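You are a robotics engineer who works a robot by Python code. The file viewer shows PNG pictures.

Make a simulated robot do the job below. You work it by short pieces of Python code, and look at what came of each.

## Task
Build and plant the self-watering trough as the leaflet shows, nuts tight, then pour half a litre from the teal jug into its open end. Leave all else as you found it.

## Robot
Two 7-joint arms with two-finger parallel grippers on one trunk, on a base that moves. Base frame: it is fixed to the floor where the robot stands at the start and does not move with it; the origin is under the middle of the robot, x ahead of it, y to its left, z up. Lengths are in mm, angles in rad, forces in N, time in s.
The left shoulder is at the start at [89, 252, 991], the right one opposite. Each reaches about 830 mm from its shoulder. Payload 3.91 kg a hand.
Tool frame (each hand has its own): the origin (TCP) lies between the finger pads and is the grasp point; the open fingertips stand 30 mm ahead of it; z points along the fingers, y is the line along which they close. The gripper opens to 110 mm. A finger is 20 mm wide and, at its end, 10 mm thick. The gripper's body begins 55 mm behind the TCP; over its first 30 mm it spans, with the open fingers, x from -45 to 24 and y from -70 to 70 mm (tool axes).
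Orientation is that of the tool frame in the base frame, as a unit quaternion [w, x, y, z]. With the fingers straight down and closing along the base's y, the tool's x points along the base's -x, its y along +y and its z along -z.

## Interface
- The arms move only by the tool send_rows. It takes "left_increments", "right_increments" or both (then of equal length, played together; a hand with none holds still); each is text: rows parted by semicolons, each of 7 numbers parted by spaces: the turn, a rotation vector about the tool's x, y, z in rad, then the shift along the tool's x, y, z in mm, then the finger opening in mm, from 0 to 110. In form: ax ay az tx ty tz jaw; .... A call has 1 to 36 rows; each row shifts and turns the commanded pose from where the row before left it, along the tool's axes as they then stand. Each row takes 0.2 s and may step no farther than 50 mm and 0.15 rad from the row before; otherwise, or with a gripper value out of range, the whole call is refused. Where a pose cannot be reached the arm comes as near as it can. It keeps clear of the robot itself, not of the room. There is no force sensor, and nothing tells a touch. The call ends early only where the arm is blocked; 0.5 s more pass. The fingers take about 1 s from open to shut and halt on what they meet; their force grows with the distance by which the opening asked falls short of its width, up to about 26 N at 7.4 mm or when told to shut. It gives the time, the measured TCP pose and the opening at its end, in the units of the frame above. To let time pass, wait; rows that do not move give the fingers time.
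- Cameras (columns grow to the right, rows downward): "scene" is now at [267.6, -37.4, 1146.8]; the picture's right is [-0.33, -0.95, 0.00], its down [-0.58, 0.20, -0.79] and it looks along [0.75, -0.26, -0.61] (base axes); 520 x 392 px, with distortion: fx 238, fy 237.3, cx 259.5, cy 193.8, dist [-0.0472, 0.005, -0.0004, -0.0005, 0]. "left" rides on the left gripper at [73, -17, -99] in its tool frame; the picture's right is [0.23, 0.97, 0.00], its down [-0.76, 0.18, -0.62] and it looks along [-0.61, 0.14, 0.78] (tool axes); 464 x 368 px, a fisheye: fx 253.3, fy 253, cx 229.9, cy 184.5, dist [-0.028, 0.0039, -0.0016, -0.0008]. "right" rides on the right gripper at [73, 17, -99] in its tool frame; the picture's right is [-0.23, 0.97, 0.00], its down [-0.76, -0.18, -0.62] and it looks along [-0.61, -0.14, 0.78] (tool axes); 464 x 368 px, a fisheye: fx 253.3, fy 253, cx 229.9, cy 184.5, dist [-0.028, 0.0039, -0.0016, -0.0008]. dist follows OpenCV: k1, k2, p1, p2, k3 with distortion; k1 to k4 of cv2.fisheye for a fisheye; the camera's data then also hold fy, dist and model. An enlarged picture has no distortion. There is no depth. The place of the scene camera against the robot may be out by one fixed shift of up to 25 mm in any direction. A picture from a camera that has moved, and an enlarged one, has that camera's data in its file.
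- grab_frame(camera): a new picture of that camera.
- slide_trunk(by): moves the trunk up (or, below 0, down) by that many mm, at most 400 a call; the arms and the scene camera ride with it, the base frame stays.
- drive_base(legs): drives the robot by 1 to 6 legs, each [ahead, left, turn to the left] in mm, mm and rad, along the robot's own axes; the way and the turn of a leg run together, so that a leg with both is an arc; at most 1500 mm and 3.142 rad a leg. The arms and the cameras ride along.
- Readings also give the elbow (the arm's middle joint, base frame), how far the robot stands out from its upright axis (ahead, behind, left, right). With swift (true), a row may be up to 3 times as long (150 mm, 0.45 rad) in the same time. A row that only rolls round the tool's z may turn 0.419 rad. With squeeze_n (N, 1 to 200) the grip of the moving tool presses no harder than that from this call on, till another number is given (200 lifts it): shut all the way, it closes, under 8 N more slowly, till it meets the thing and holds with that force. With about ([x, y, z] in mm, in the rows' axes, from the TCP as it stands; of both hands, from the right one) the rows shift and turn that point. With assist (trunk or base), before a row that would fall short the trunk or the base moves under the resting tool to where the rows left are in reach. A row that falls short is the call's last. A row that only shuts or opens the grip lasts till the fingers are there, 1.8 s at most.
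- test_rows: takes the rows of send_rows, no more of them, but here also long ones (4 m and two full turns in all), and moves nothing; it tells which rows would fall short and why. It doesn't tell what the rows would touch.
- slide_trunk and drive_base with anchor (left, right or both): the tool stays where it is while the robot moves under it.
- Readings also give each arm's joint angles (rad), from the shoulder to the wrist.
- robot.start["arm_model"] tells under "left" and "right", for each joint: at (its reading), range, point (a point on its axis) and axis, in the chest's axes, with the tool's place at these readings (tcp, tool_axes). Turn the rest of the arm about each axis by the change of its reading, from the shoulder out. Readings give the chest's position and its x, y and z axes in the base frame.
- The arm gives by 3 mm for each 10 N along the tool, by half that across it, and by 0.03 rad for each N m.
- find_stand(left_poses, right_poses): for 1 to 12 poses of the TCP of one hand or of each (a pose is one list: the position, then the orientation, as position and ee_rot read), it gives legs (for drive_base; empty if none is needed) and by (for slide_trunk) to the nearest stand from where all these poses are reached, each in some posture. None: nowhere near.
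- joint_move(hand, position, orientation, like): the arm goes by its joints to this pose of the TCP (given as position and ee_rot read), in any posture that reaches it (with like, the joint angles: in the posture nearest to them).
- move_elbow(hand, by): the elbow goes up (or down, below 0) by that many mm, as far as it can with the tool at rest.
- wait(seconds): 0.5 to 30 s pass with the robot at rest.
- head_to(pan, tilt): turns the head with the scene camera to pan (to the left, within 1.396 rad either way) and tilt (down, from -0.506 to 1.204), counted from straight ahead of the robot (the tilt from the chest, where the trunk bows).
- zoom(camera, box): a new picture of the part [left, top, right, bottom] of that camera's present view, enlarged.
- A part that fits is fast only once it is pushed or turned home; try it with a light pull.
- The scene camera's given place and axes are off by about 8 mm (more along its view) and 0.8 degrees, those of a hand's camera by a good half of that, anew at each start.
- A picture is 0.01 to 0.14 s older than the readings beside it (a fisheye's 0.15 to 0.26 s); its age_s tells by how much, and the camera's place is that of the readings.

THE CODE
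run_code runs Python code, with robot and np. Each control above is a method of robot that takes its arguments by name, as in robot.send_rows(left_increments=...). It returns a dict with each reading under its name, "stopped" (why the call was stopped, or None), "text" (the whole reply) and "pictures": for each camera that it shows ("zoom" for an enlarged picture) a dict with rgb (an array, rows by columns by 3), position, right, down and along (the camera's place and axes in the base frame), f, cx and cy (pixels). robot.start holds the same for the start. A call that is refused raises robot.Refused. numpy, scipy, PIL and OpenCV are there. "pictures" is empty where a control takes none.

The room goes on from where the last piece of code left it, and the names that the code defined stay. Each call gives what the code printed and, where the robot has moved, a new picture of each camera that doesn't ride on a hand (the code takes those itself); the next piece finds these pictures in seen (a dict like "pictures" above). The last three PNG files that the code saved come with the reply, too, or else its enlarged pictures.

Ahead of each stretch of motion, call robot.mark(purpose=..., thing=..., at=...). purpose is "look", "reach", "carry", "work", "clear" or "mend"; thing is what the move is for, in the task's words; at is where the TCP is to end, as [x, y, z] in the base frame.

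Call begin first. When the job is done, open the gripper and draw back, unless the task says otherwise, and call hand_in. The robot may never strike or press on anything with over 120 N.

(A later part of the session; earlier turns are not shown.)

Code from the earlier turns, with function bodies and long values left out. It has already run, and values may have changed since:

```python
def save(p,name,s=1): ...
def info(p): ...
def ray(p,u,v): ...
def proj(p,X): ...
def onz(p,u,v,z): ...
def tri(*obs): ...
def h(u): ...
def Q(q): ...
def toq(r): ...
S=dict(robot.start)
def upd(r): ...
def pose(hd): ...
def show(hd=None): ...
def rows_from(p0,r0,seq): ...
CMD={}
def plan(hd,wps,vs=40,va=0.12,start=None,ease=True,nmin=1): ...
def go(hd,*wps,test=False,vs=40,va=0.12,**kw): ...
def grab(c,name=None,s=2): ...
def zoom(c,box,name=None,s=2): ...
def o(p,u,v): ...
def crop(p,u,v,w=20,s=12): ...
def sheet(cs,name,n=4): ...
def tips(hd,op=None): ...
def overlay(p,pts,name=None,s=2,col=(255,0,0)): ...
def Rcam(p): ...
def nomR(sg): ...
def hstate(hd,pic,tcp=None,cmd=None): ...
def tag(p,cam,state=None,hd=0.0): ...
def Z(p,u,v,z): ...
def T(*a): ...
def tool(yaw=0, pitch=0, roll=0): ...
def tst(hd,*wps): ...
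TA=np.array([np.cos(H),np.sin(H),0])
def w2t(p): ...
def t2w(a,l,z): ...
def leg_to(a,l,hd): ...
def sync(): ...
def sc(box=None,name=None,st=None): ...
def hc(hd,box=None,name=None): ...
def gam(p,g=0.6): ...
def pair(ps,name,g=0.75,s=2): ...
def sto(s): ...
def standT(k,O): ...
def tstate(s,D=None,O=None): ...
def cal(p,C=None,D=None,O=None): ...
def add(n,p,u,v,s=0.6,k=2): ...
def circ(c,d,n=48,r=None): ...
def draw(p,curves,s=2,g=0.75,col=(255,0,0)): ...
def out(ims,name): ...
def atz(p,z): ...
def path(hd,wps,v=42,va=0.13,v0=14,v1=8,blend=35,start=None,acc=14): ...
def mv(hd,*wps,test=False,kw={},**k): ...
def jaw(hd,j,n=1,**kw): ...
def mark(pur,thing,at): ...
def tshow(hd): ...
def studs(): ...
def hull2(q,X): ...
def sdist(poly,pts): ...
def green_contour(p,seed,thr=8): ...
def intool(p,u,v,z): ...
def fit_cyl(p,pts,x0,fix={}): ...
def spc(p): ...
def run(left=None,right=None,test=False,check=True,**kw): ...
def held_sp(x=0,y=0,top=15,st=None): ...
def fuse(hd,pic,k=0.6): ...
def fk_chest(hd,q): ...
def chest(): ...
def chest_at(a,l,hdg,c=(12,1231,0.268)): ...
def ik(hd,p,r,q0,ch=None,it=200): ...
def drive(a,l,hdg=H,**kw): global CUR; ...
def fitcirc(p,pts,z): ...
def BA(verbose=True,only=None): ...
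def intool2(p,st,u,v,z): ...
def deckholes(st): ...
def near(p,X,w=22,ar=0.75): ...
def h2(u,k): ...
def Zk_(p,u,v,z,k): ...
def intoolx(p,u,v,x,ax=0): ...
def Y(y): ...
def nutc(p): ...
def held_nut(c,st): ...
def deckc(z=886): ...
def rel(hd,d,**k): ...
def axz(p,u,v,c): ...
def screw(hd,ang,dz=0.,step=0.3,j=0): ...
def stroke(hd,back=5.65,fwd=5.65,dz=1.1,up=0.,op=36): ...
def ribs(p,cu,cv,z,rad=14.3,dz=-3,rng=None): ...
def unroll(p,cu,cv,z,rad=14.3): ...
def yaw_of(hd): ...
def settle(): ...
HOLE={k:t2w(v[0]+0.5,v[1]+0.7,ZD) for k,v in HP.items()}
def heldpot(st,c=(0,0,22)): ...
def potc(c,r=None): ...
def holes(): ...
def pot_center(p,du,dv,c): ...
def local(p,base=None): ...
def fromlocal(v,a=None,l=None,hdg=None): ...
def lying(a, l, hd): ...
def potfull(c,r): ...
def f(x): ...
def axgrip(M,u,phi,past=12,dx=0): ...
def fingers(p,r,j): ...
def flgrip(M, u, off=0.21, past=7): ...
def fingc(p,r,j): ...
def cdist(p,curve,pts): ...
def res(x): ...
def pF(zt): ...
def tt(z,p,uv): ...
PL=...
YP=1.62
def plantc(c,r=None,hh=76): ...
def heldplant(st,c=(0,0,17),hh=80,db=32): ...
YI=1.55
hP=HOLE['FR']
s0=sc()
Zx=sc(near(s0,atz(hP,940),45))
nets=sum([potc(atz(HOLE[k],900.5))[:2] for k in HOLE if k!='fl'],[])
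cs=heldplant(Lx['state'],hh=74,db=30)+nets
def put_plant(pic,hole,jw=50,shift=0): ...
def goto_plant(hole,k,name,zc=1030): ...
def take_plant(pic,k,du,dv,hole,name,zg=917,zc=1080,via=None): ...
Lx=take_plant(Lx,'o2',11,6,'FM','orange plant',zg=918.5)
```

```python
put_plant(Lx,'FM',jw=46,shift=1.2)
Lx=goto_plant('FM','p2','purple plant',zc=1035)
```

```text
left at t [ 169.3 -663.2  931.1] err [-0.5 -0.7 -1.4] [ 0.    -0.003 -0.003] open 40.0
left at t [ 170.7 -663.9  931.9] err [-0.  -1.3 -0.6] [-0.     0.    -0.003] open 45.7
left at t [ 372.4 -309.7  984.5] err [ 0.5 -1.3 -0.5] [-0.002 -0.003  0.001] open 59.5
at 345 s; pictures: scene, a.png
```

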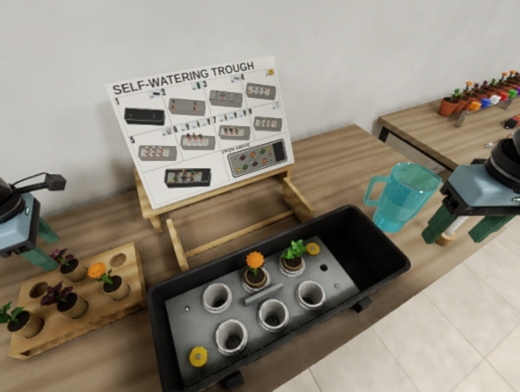

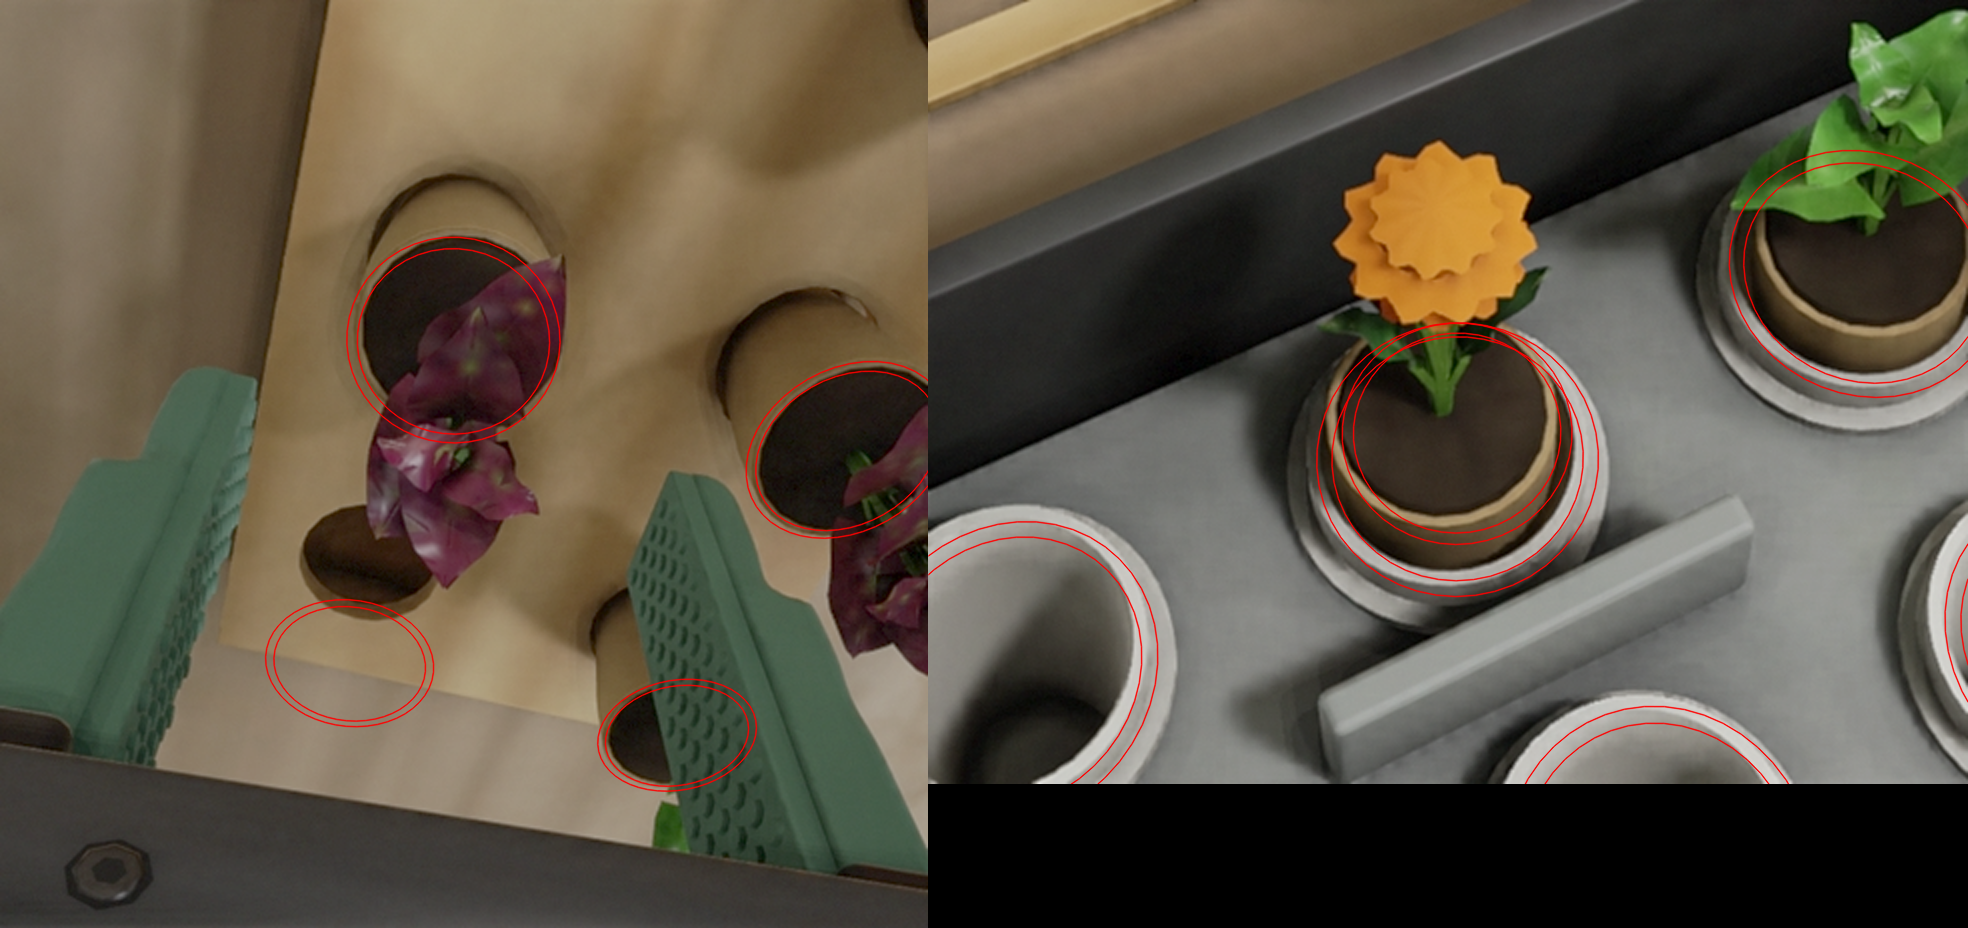

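```python
Lx=take_plant(Lx,'p2',5,-10,'FL','purple plant',zg=917.5)
```

```text
[ 371.923 -310.48   900.   ]
left at t [ 371.4 -310.3  918.8] err [-0.6  0.   1.3] [-0.001  0.006  0.001] open 53.4
left at t [ 371.5 -310.   918.9] err [-0.6  0.3  1.4] [-0.001  0.006  0.001] open 39.8
left at t [ 171.9 -577.5 1007.1] err [ 1.  -0.   1.1] [0.002 0.003 0.001] open 39.8
at 351 s; pictures: scene, a.png
```

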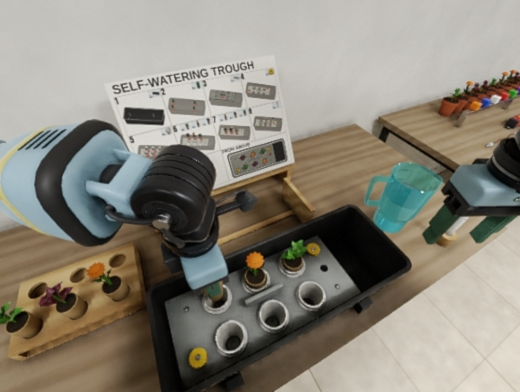

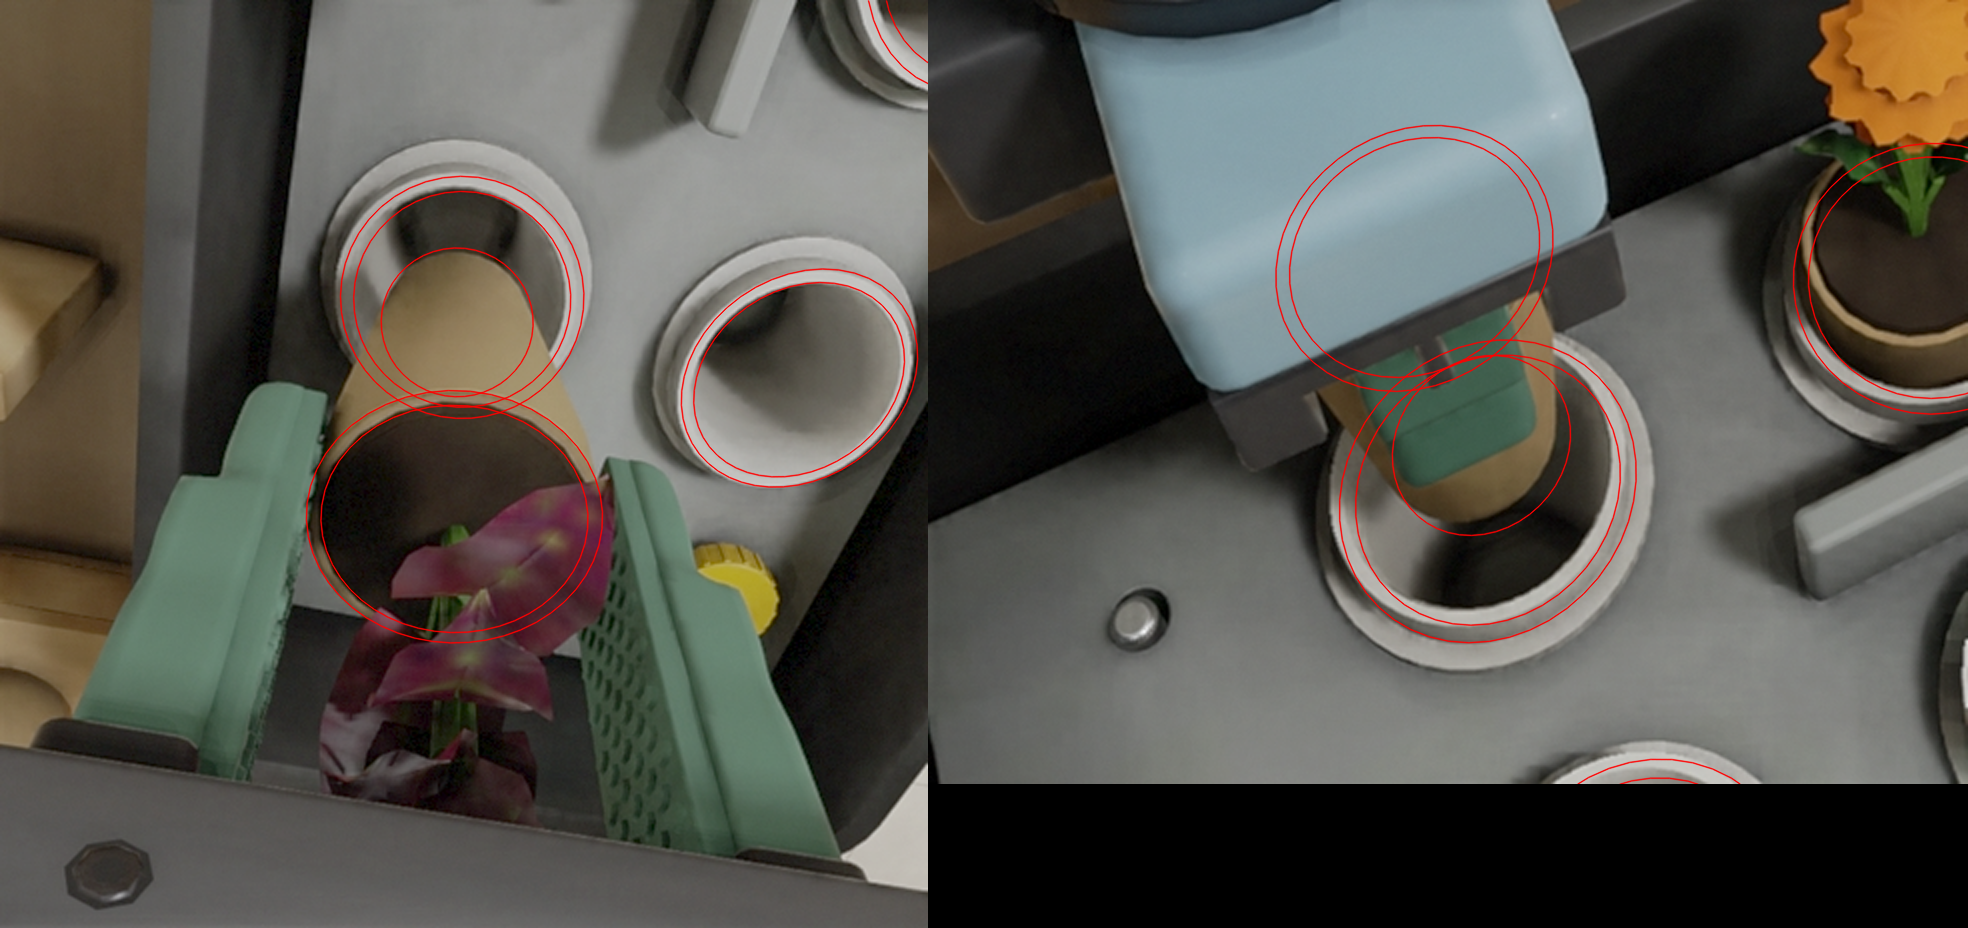

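```python
put_plant(Lx,'FL',jw=50)
Lx=goto_plant('FL','o1','orange plant',zc=1025)
```

```text
left at t [ 170.7 -577.6  932.3] err [-0.1 -0.4 -0.2] [ 0.001  0.002 -0.002] open 39.8
left at t [ 170.7 -577.6  932.4] err [-0.1 -0.4 -0.1] [0.001 0.002 0.001] open 49.7
left at t [ 286.3 -393.2  982.8] err [-1.5  1.  -2.2] [0.001 0.002 0.004] open 60.0
at 356 s; pictures: scene, a.png
```

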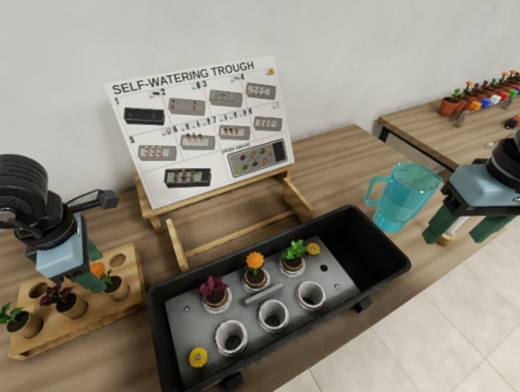

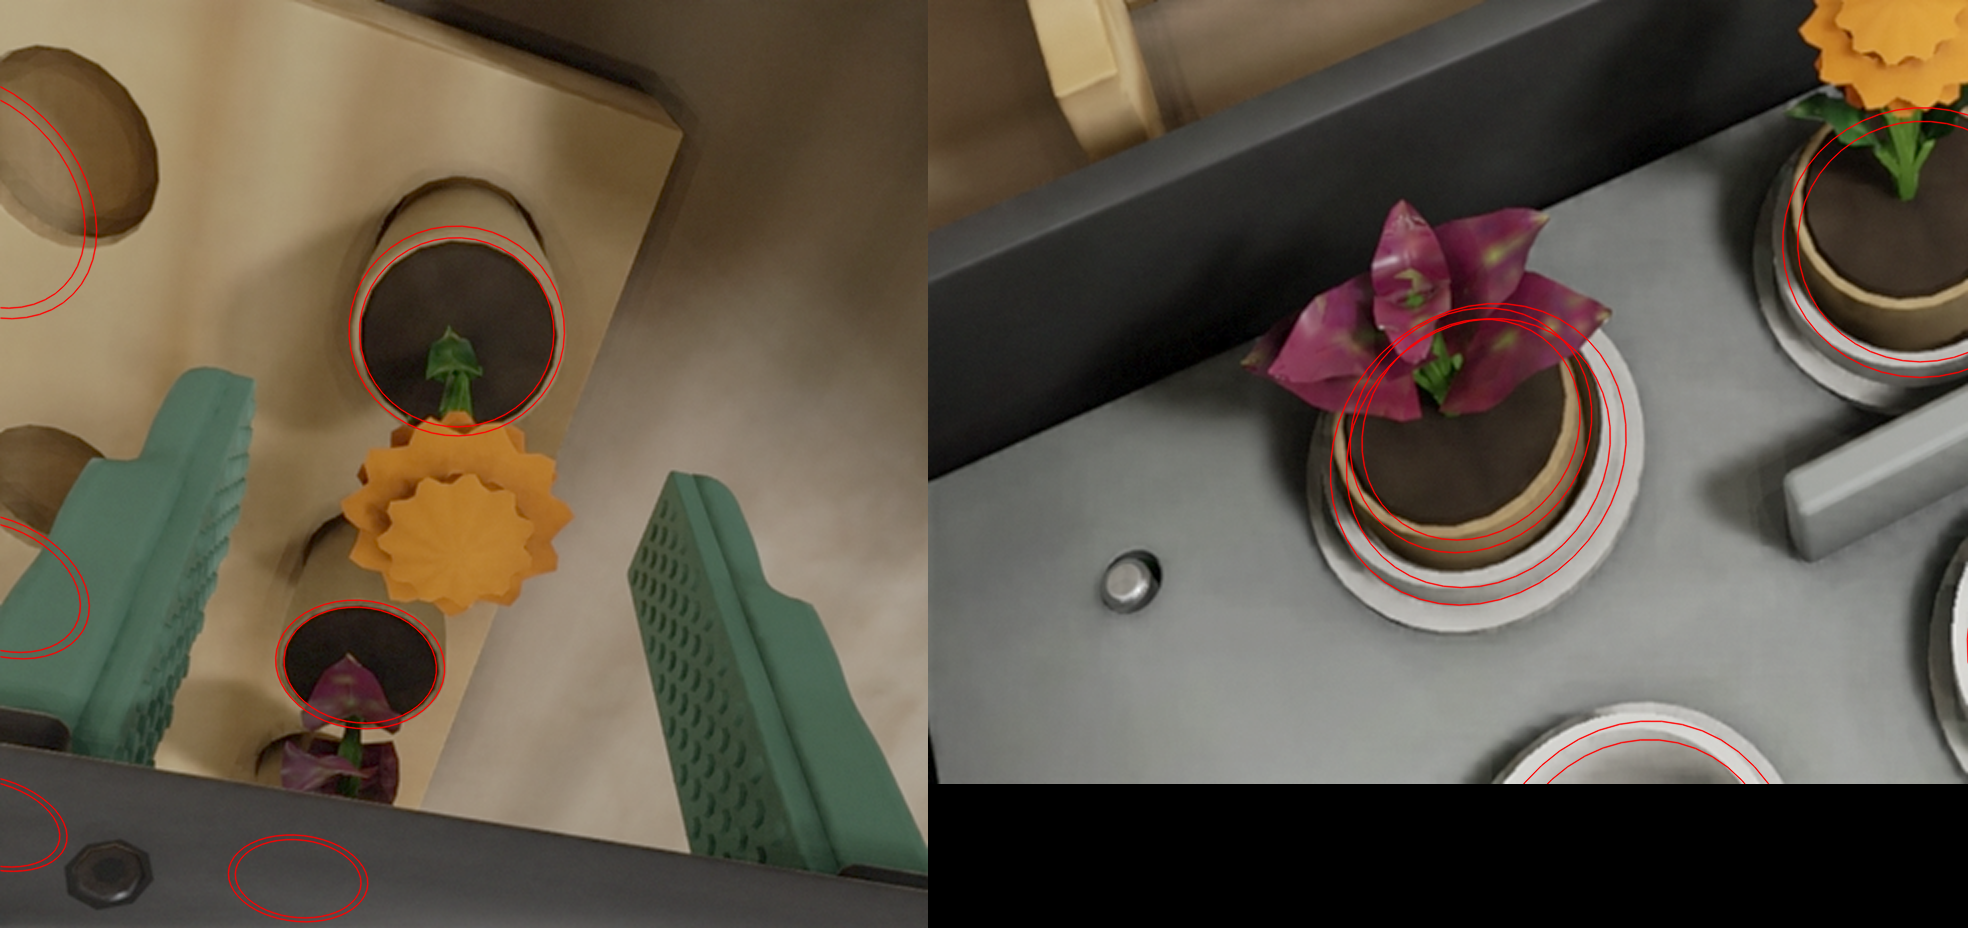

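```python
for k,hl,via in(('o1','NR',t2w(130,-590,1085)),('p1','NM',t2w(170,-530,1080)),('g1','NL',t2w(230,-460,1070))):
    print(k,tst('left',(atz(PL[k],917),Y(YP)),(atz(PL[k],1075),Y(YP)),((atz(PL[k],1075)+via)/2,Y(YP)),(via,Y(YP)),((via+atz(HOLE[hl],1065))/2,Y(YI)),(atz(HOLE[hl],1065),Y(YI)),(atz(HOLE[hl],932),Y(YI)))[:200])
```

```text
o1 every row is in reach
p1 every row is in reach
g1 every row is in reach
at 356 s; pictures: scene
```

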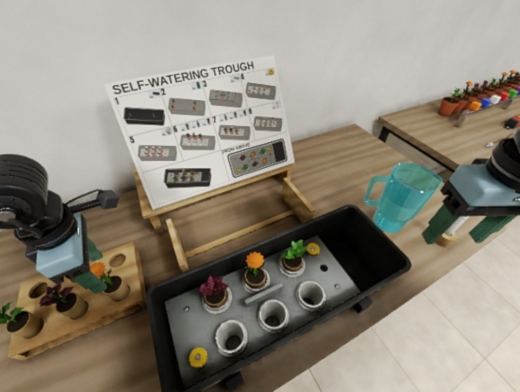

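```python
Lx=take_plant(Lx,'o1',0,3,'NR','orange plant',zg=918.5,zc=1065,via=t2w(130,-590,1085))
```

```text
[ 287.339 -393.932  900.   ]
left at t [ 287.3 -394.8  920. ] err [ 0.2 -0.8  1.5] [-0.003 -0.    -0.002] open 54.0
left at t [ 287.2 -394.9  919.9] err [ 0.1 -0.9  1.4] [-0.003 -0.    -0.002] open 39.9
left at t [  92.2 -745.8 1007.3] err [0.9 0.6 1.3] [-0.004 -0.002 -0.006] open 39.5
at 362 s; pictures: scene, a.png
```

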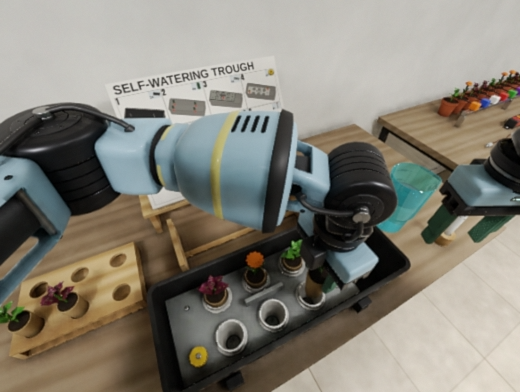

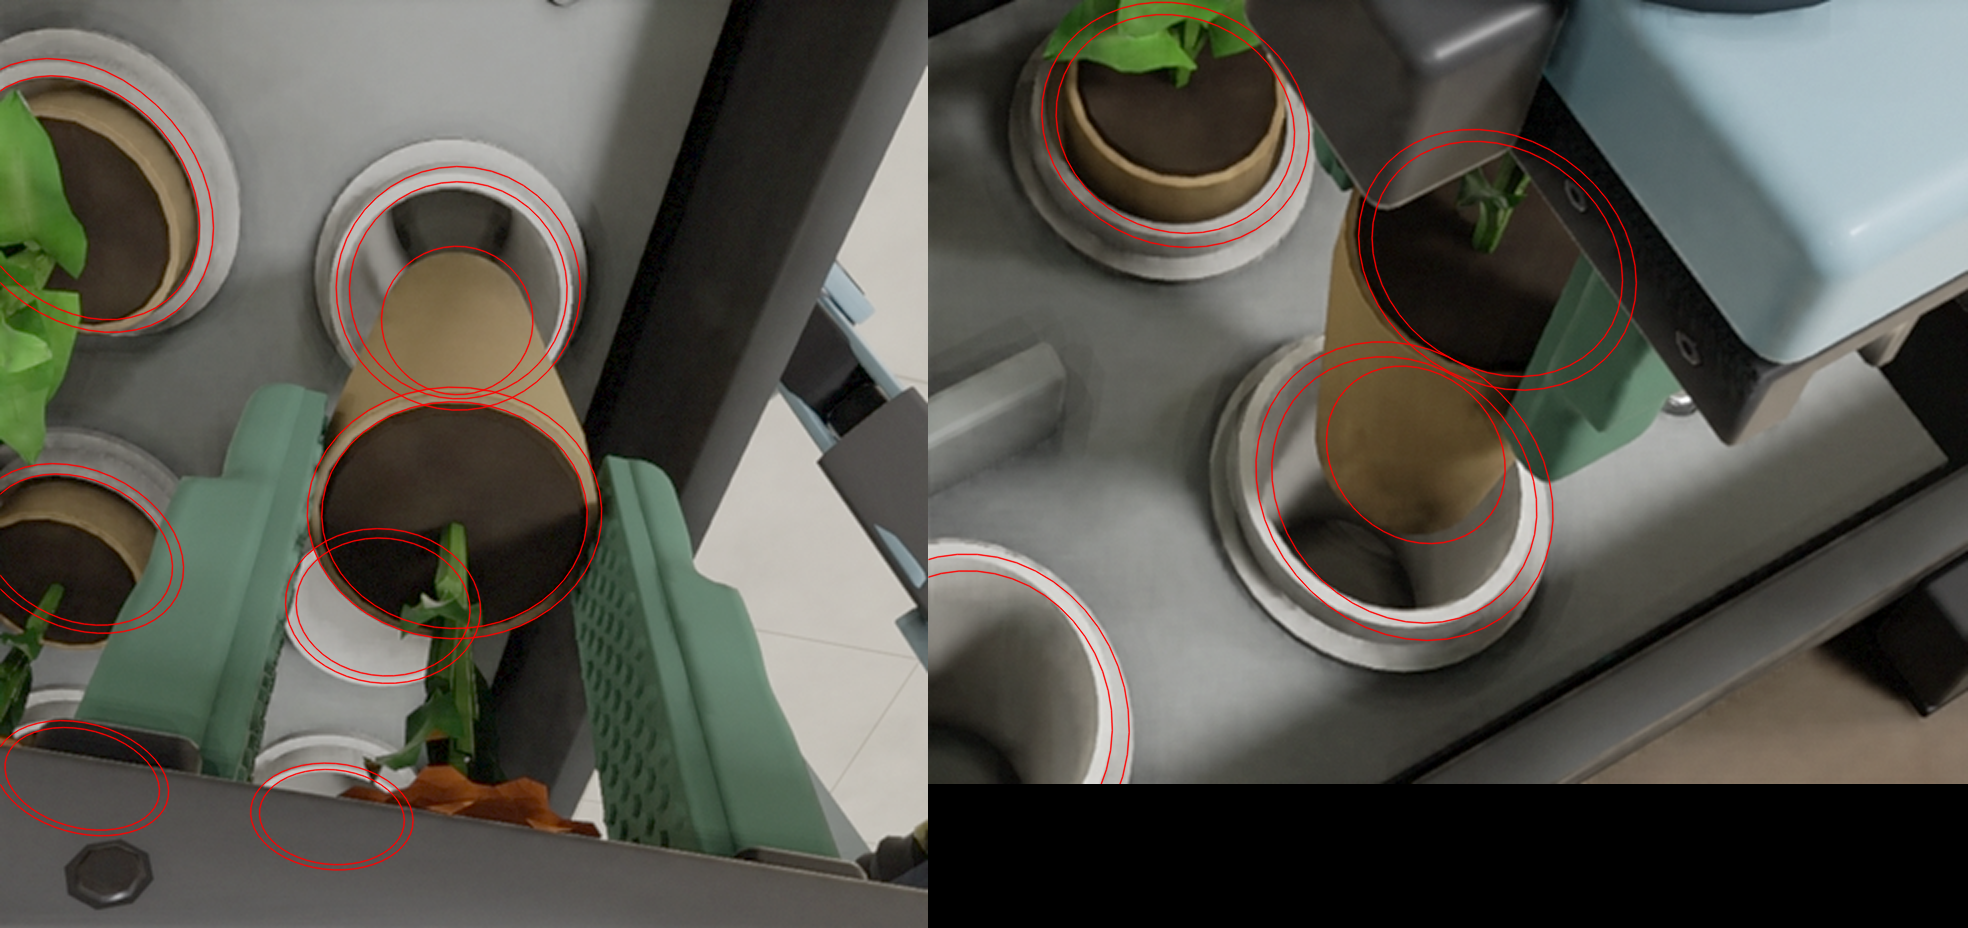

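```python
def goto_plant(hole,k,name,zc=1030,via=None):
    hP=CMD['left'][0]
    mark('reach',name,atz(PL[k],917))
    mv('left',(atz(hP,zc+15),Y(YI),None),*([(atz(via,zc+15),Y(YP),58)] if via is not None else []),(atz(PL[k],zc+5),Y(YP),60),(atz(PL[k],985),Y(YP),60),v=48,blend=35)
    settle()
    Lx=hc('left',[130,50,330,250]); s0=sc(); Zx=sc(near(s0,atz(HOLE[hole],925),45))
    out([draw(Lx,sum([plantc(v) for v in PL.values()],[]),g=0.6),draw(Zx,plantc(atz(HOLE[hole],910.5))+nets)],'a.png')
    return Lx
put_plant(Lx,'NR',jw=50)
Lx=goto_plant('NR','p1','purple plant',zc=1035,via=t2w(200,-510,0))
```

```text
left at t [  90.2 -746.8  932.5] err [-0.8 -0.9  0. ] [0.003 0.    0.006] open 39.5
left at t [  90.2 -746.7  932.5] err [-0.8 -0.8  0. ] [ 0.006  0.001 -0.003] open 49.9
left at t [ 286.  -308.3  985. ] err [-1.5 -0.2  0. ] [0.003 0.    0.001] open 59.5
at 368 s; pictures: scene, a.png
```

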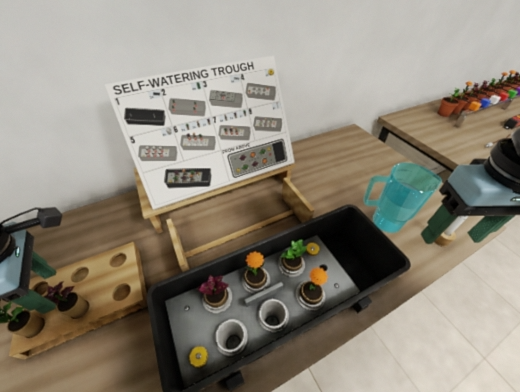

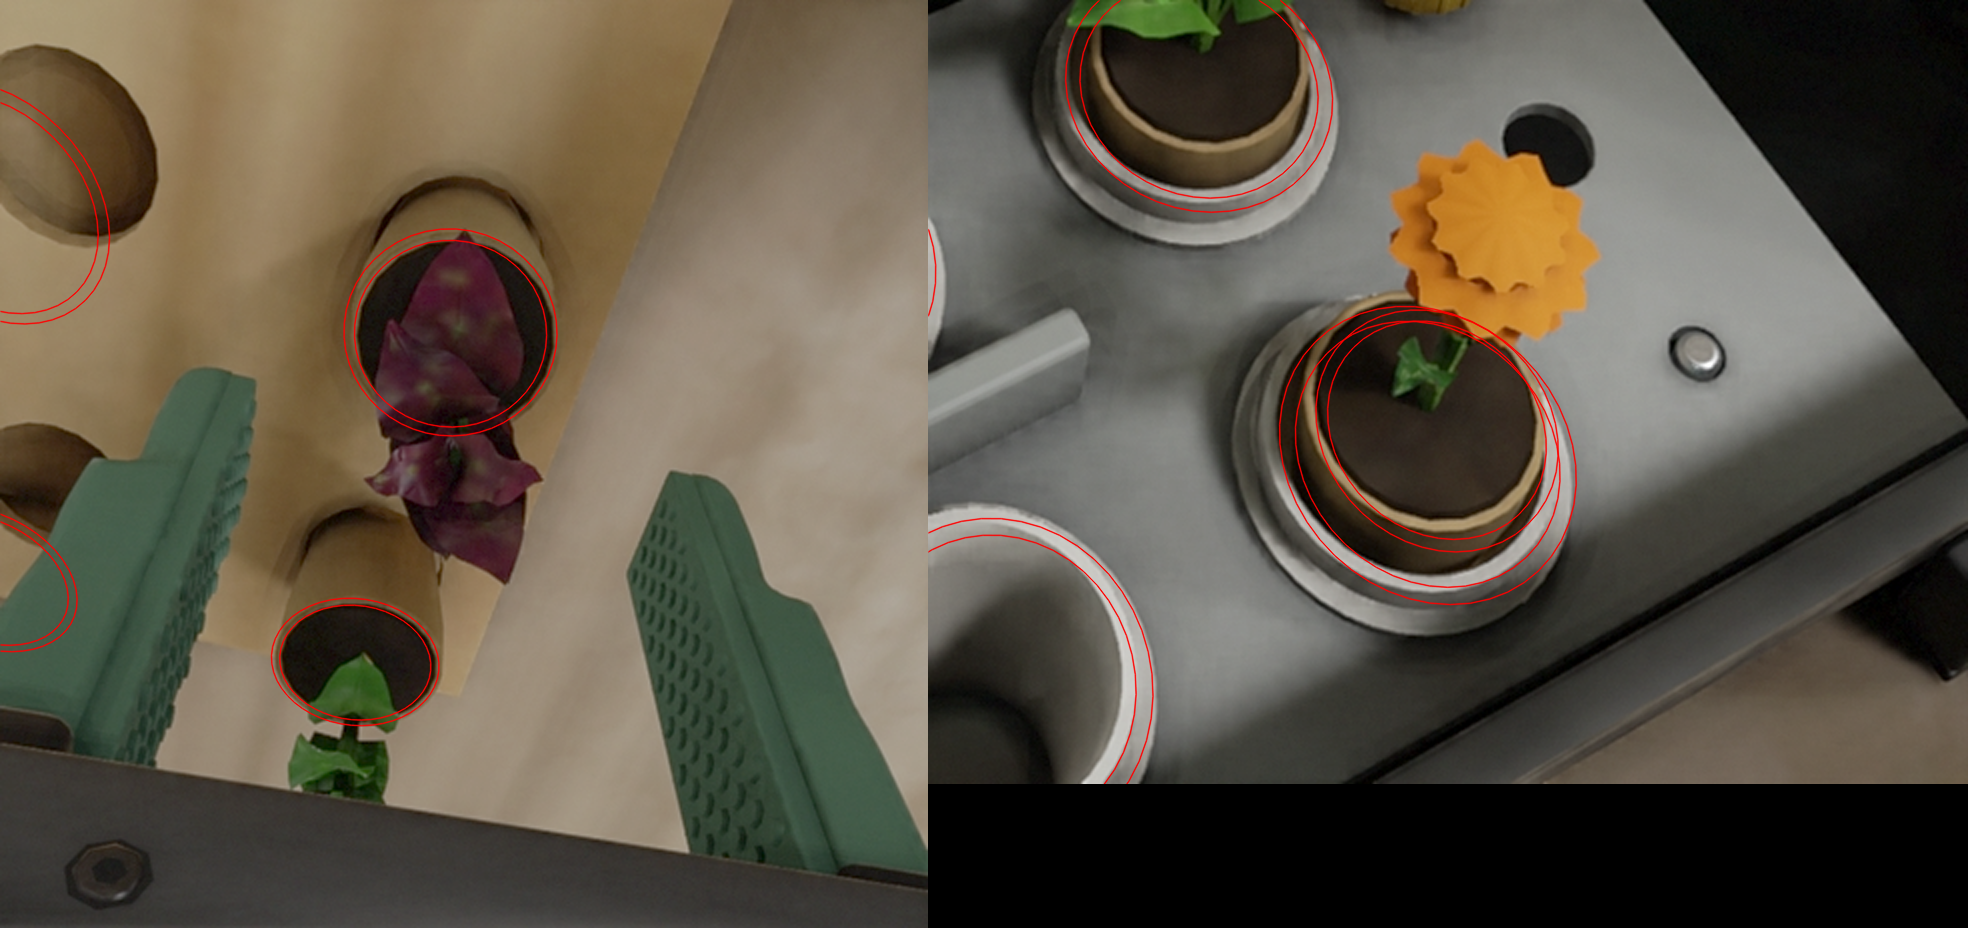

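```python
Lx=take_plant(Lx,'p1',3,0,'NM','purple plant',zg=917,zc=1065,via=t2w(170,-530,1080))
```

```text
[ 286.945 -308.662  900.   ]
left at t [ 288.4 -308.3  918.1] err [1.3 0.8 1.1] [-0.001 -0.002  0.001] open 54.8
left at t [ 288.2 -308.2  917.9] err [1.1 0.8 0.9] [-0.001 -0.002  0.001] open 39.8
left at t [  93.6 -662.2 1005.1] err [ 1.1 -0.7 -0.9] [-0.     0.    -0.002] open 39.8
at 375 s; pictures: scene, a.png
```

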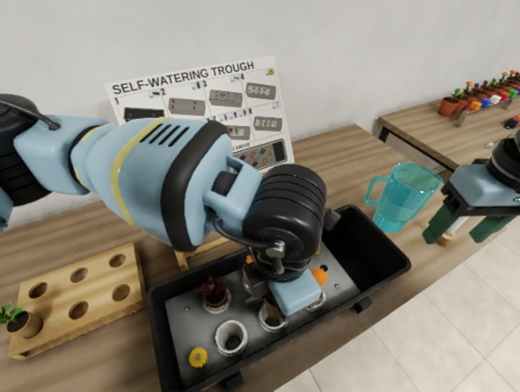

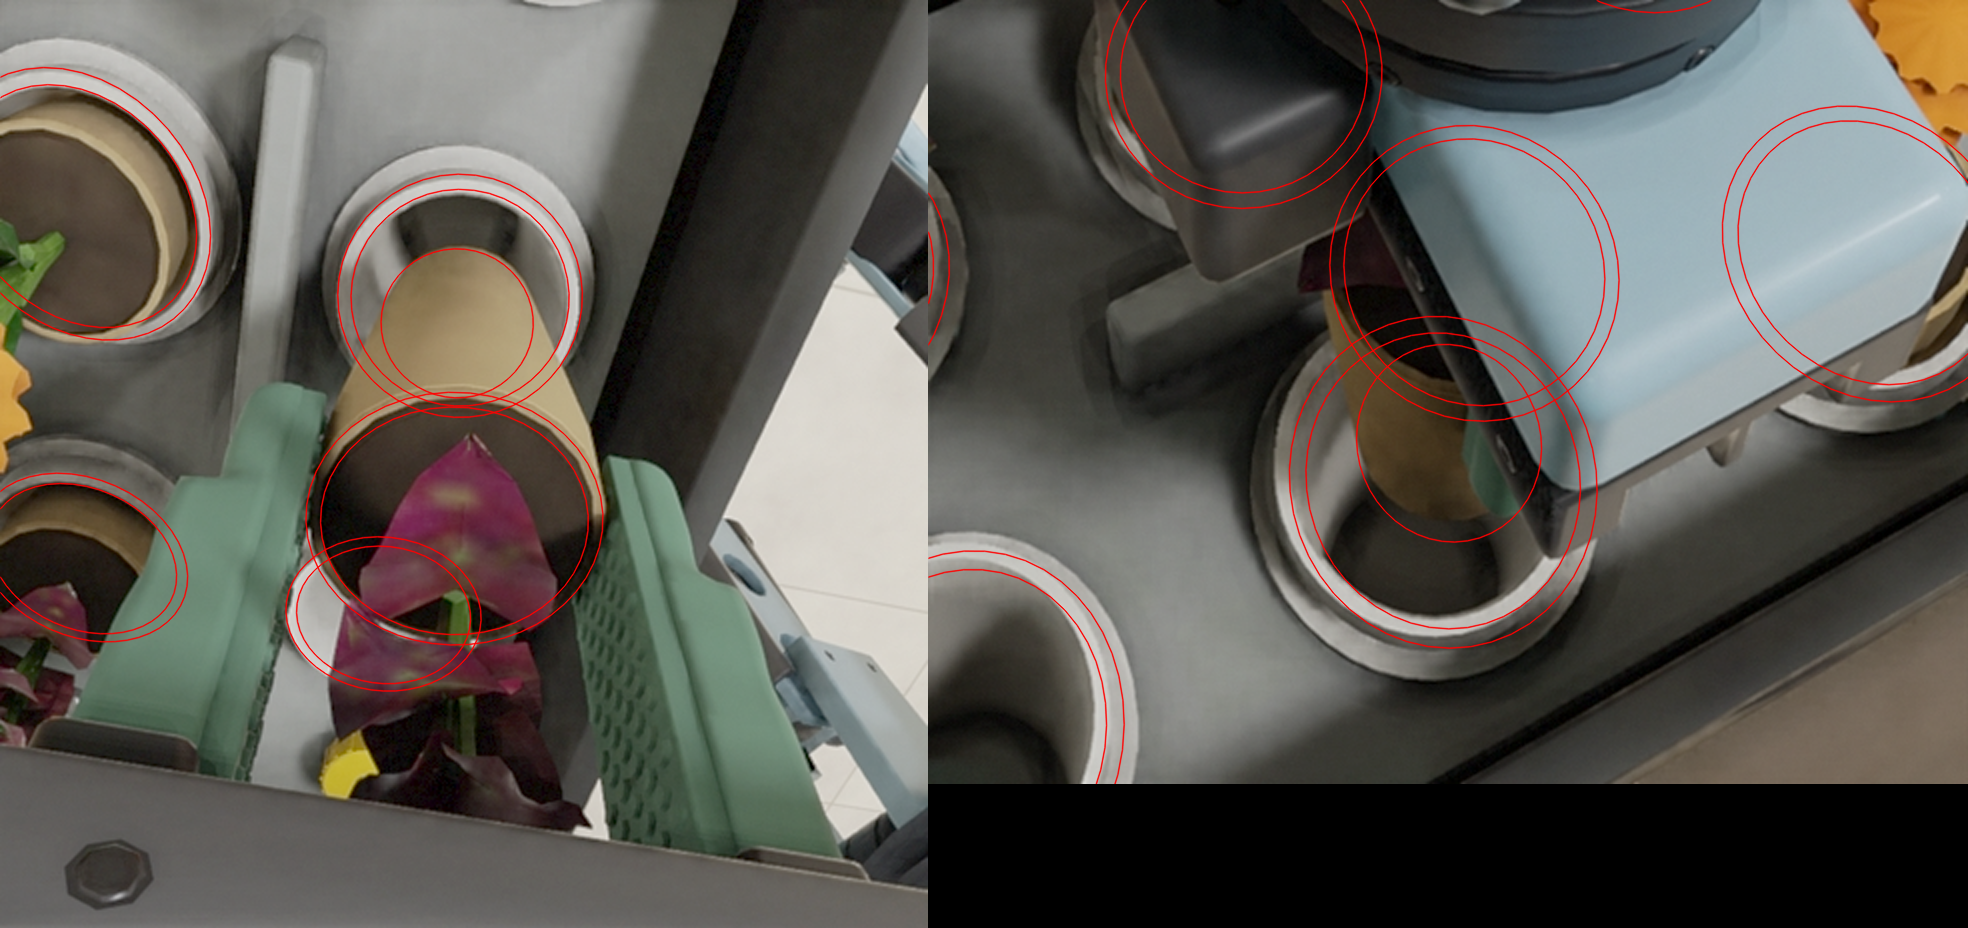

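```python
put_plant(Lx,'NM',jw=46,shift=-1.2)
Lx=goto_plant('NM','g1','green plant',zc=1025,via=t2w(230,-460,0))
```

```text
left at t [  91.8 -660.7  934.4] err [-1.1  0.2  1.9] [-0.     0.    -0.002] open 39.8
left at t [  92.6 -662.3  934.8] err [ 1.3 -0.8  2.3] [-0.     0.    -0.002] open 46.1
left at t [ 287.6 -220.3  985.2] err [-0.5  2.1  0.2] [-0.002  0.004 -0.004] open 59.7
at 381 s; pictures: scene, a.png
```

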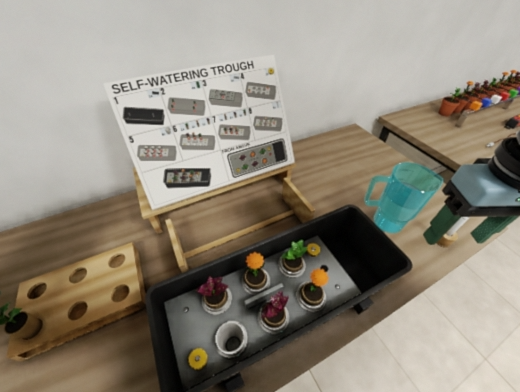

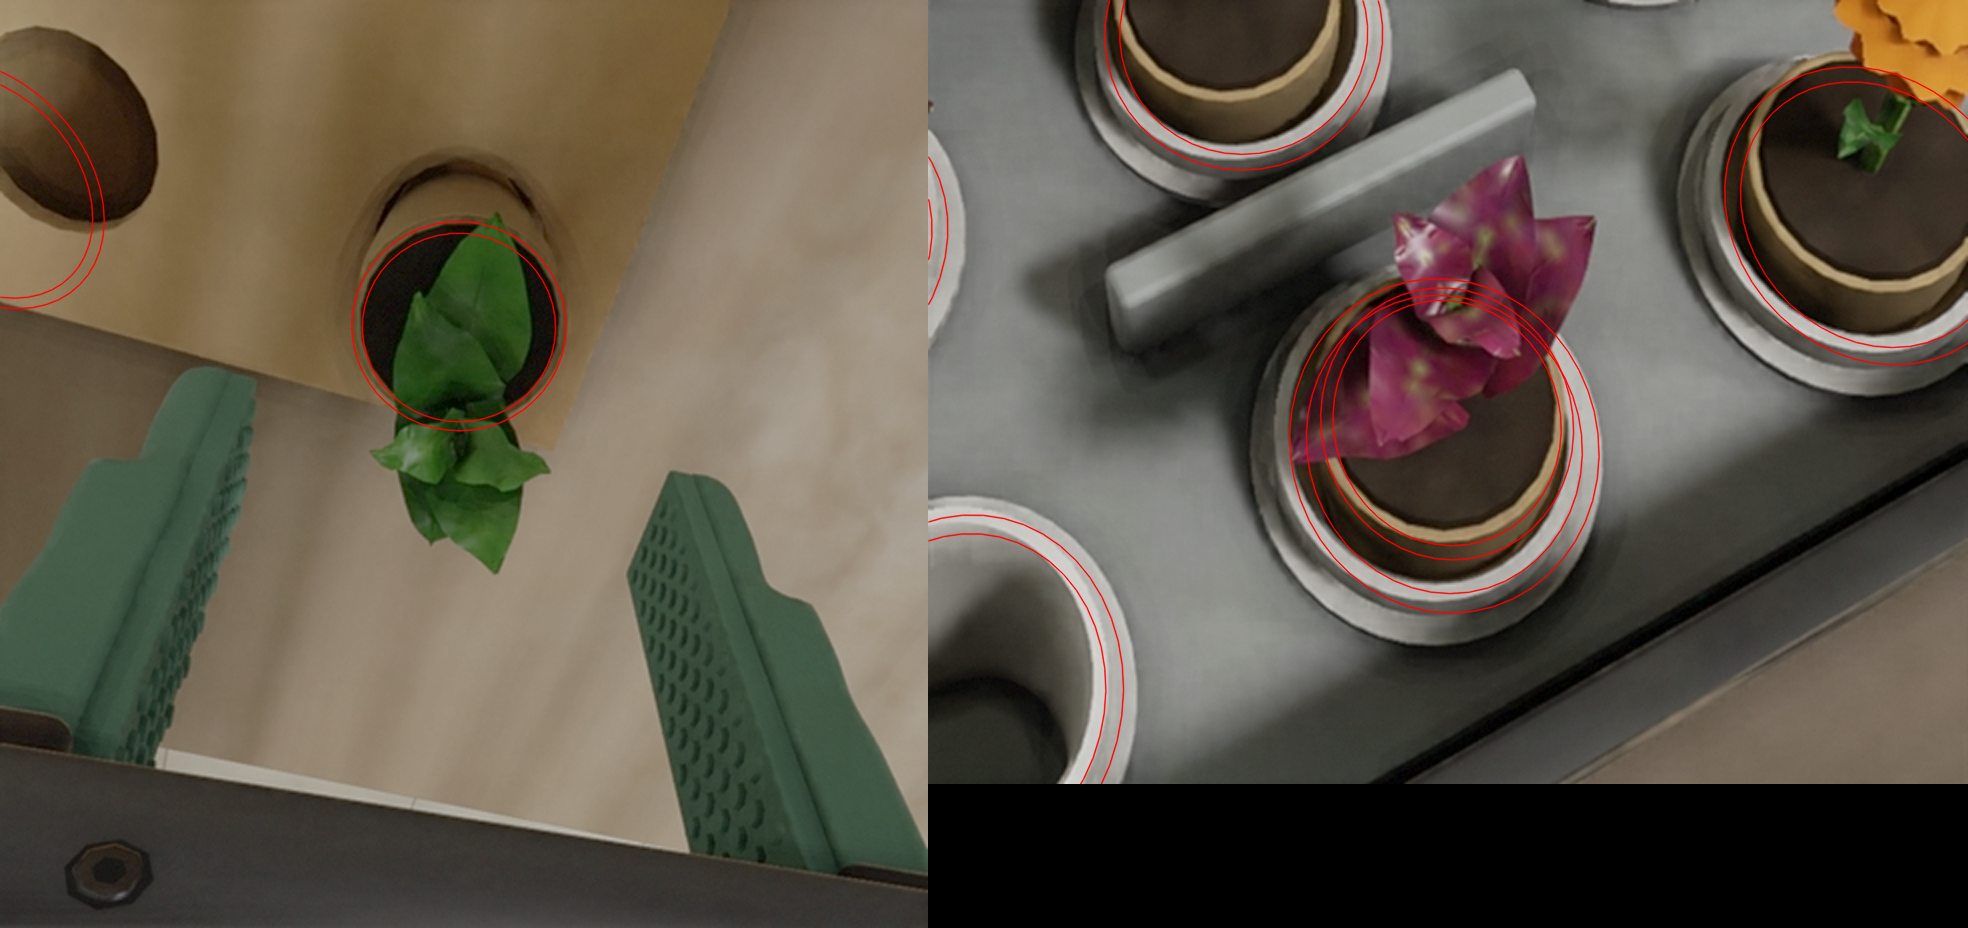

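```python
Z8=sc([243,95,293,135]); Z9=sc([155,160,220,195]); out([draw(Z8,[],s=1.9,g=1.2),draw(Z9,[],s=1.9,g=1.0)],'b.png')
Lx=take_plant(Lx,'g1',-1,-9,'NL','green plant',zg=917,zc=1065,via=t2w(230,-460,1070))
```

```text
[ 288.181 -224.135  900.   ]
left at t [ 289.8 -224.2  917.5] err [1.6 0.3 0.5] [ 0.002 -0.004  0.007] open 53.7
left at t [ 289.6 -224.3  917.5] err [1.5 0.2 0.5] [ 0.002 -0.004  0.007] open 39.5
left at t [  93.3 -575.5 1005.3] err [-1.4  0.  -0.7] [0.003 0.    0.001] open 39.5
at 388 s; pictures: scene, b.png, a.png
```

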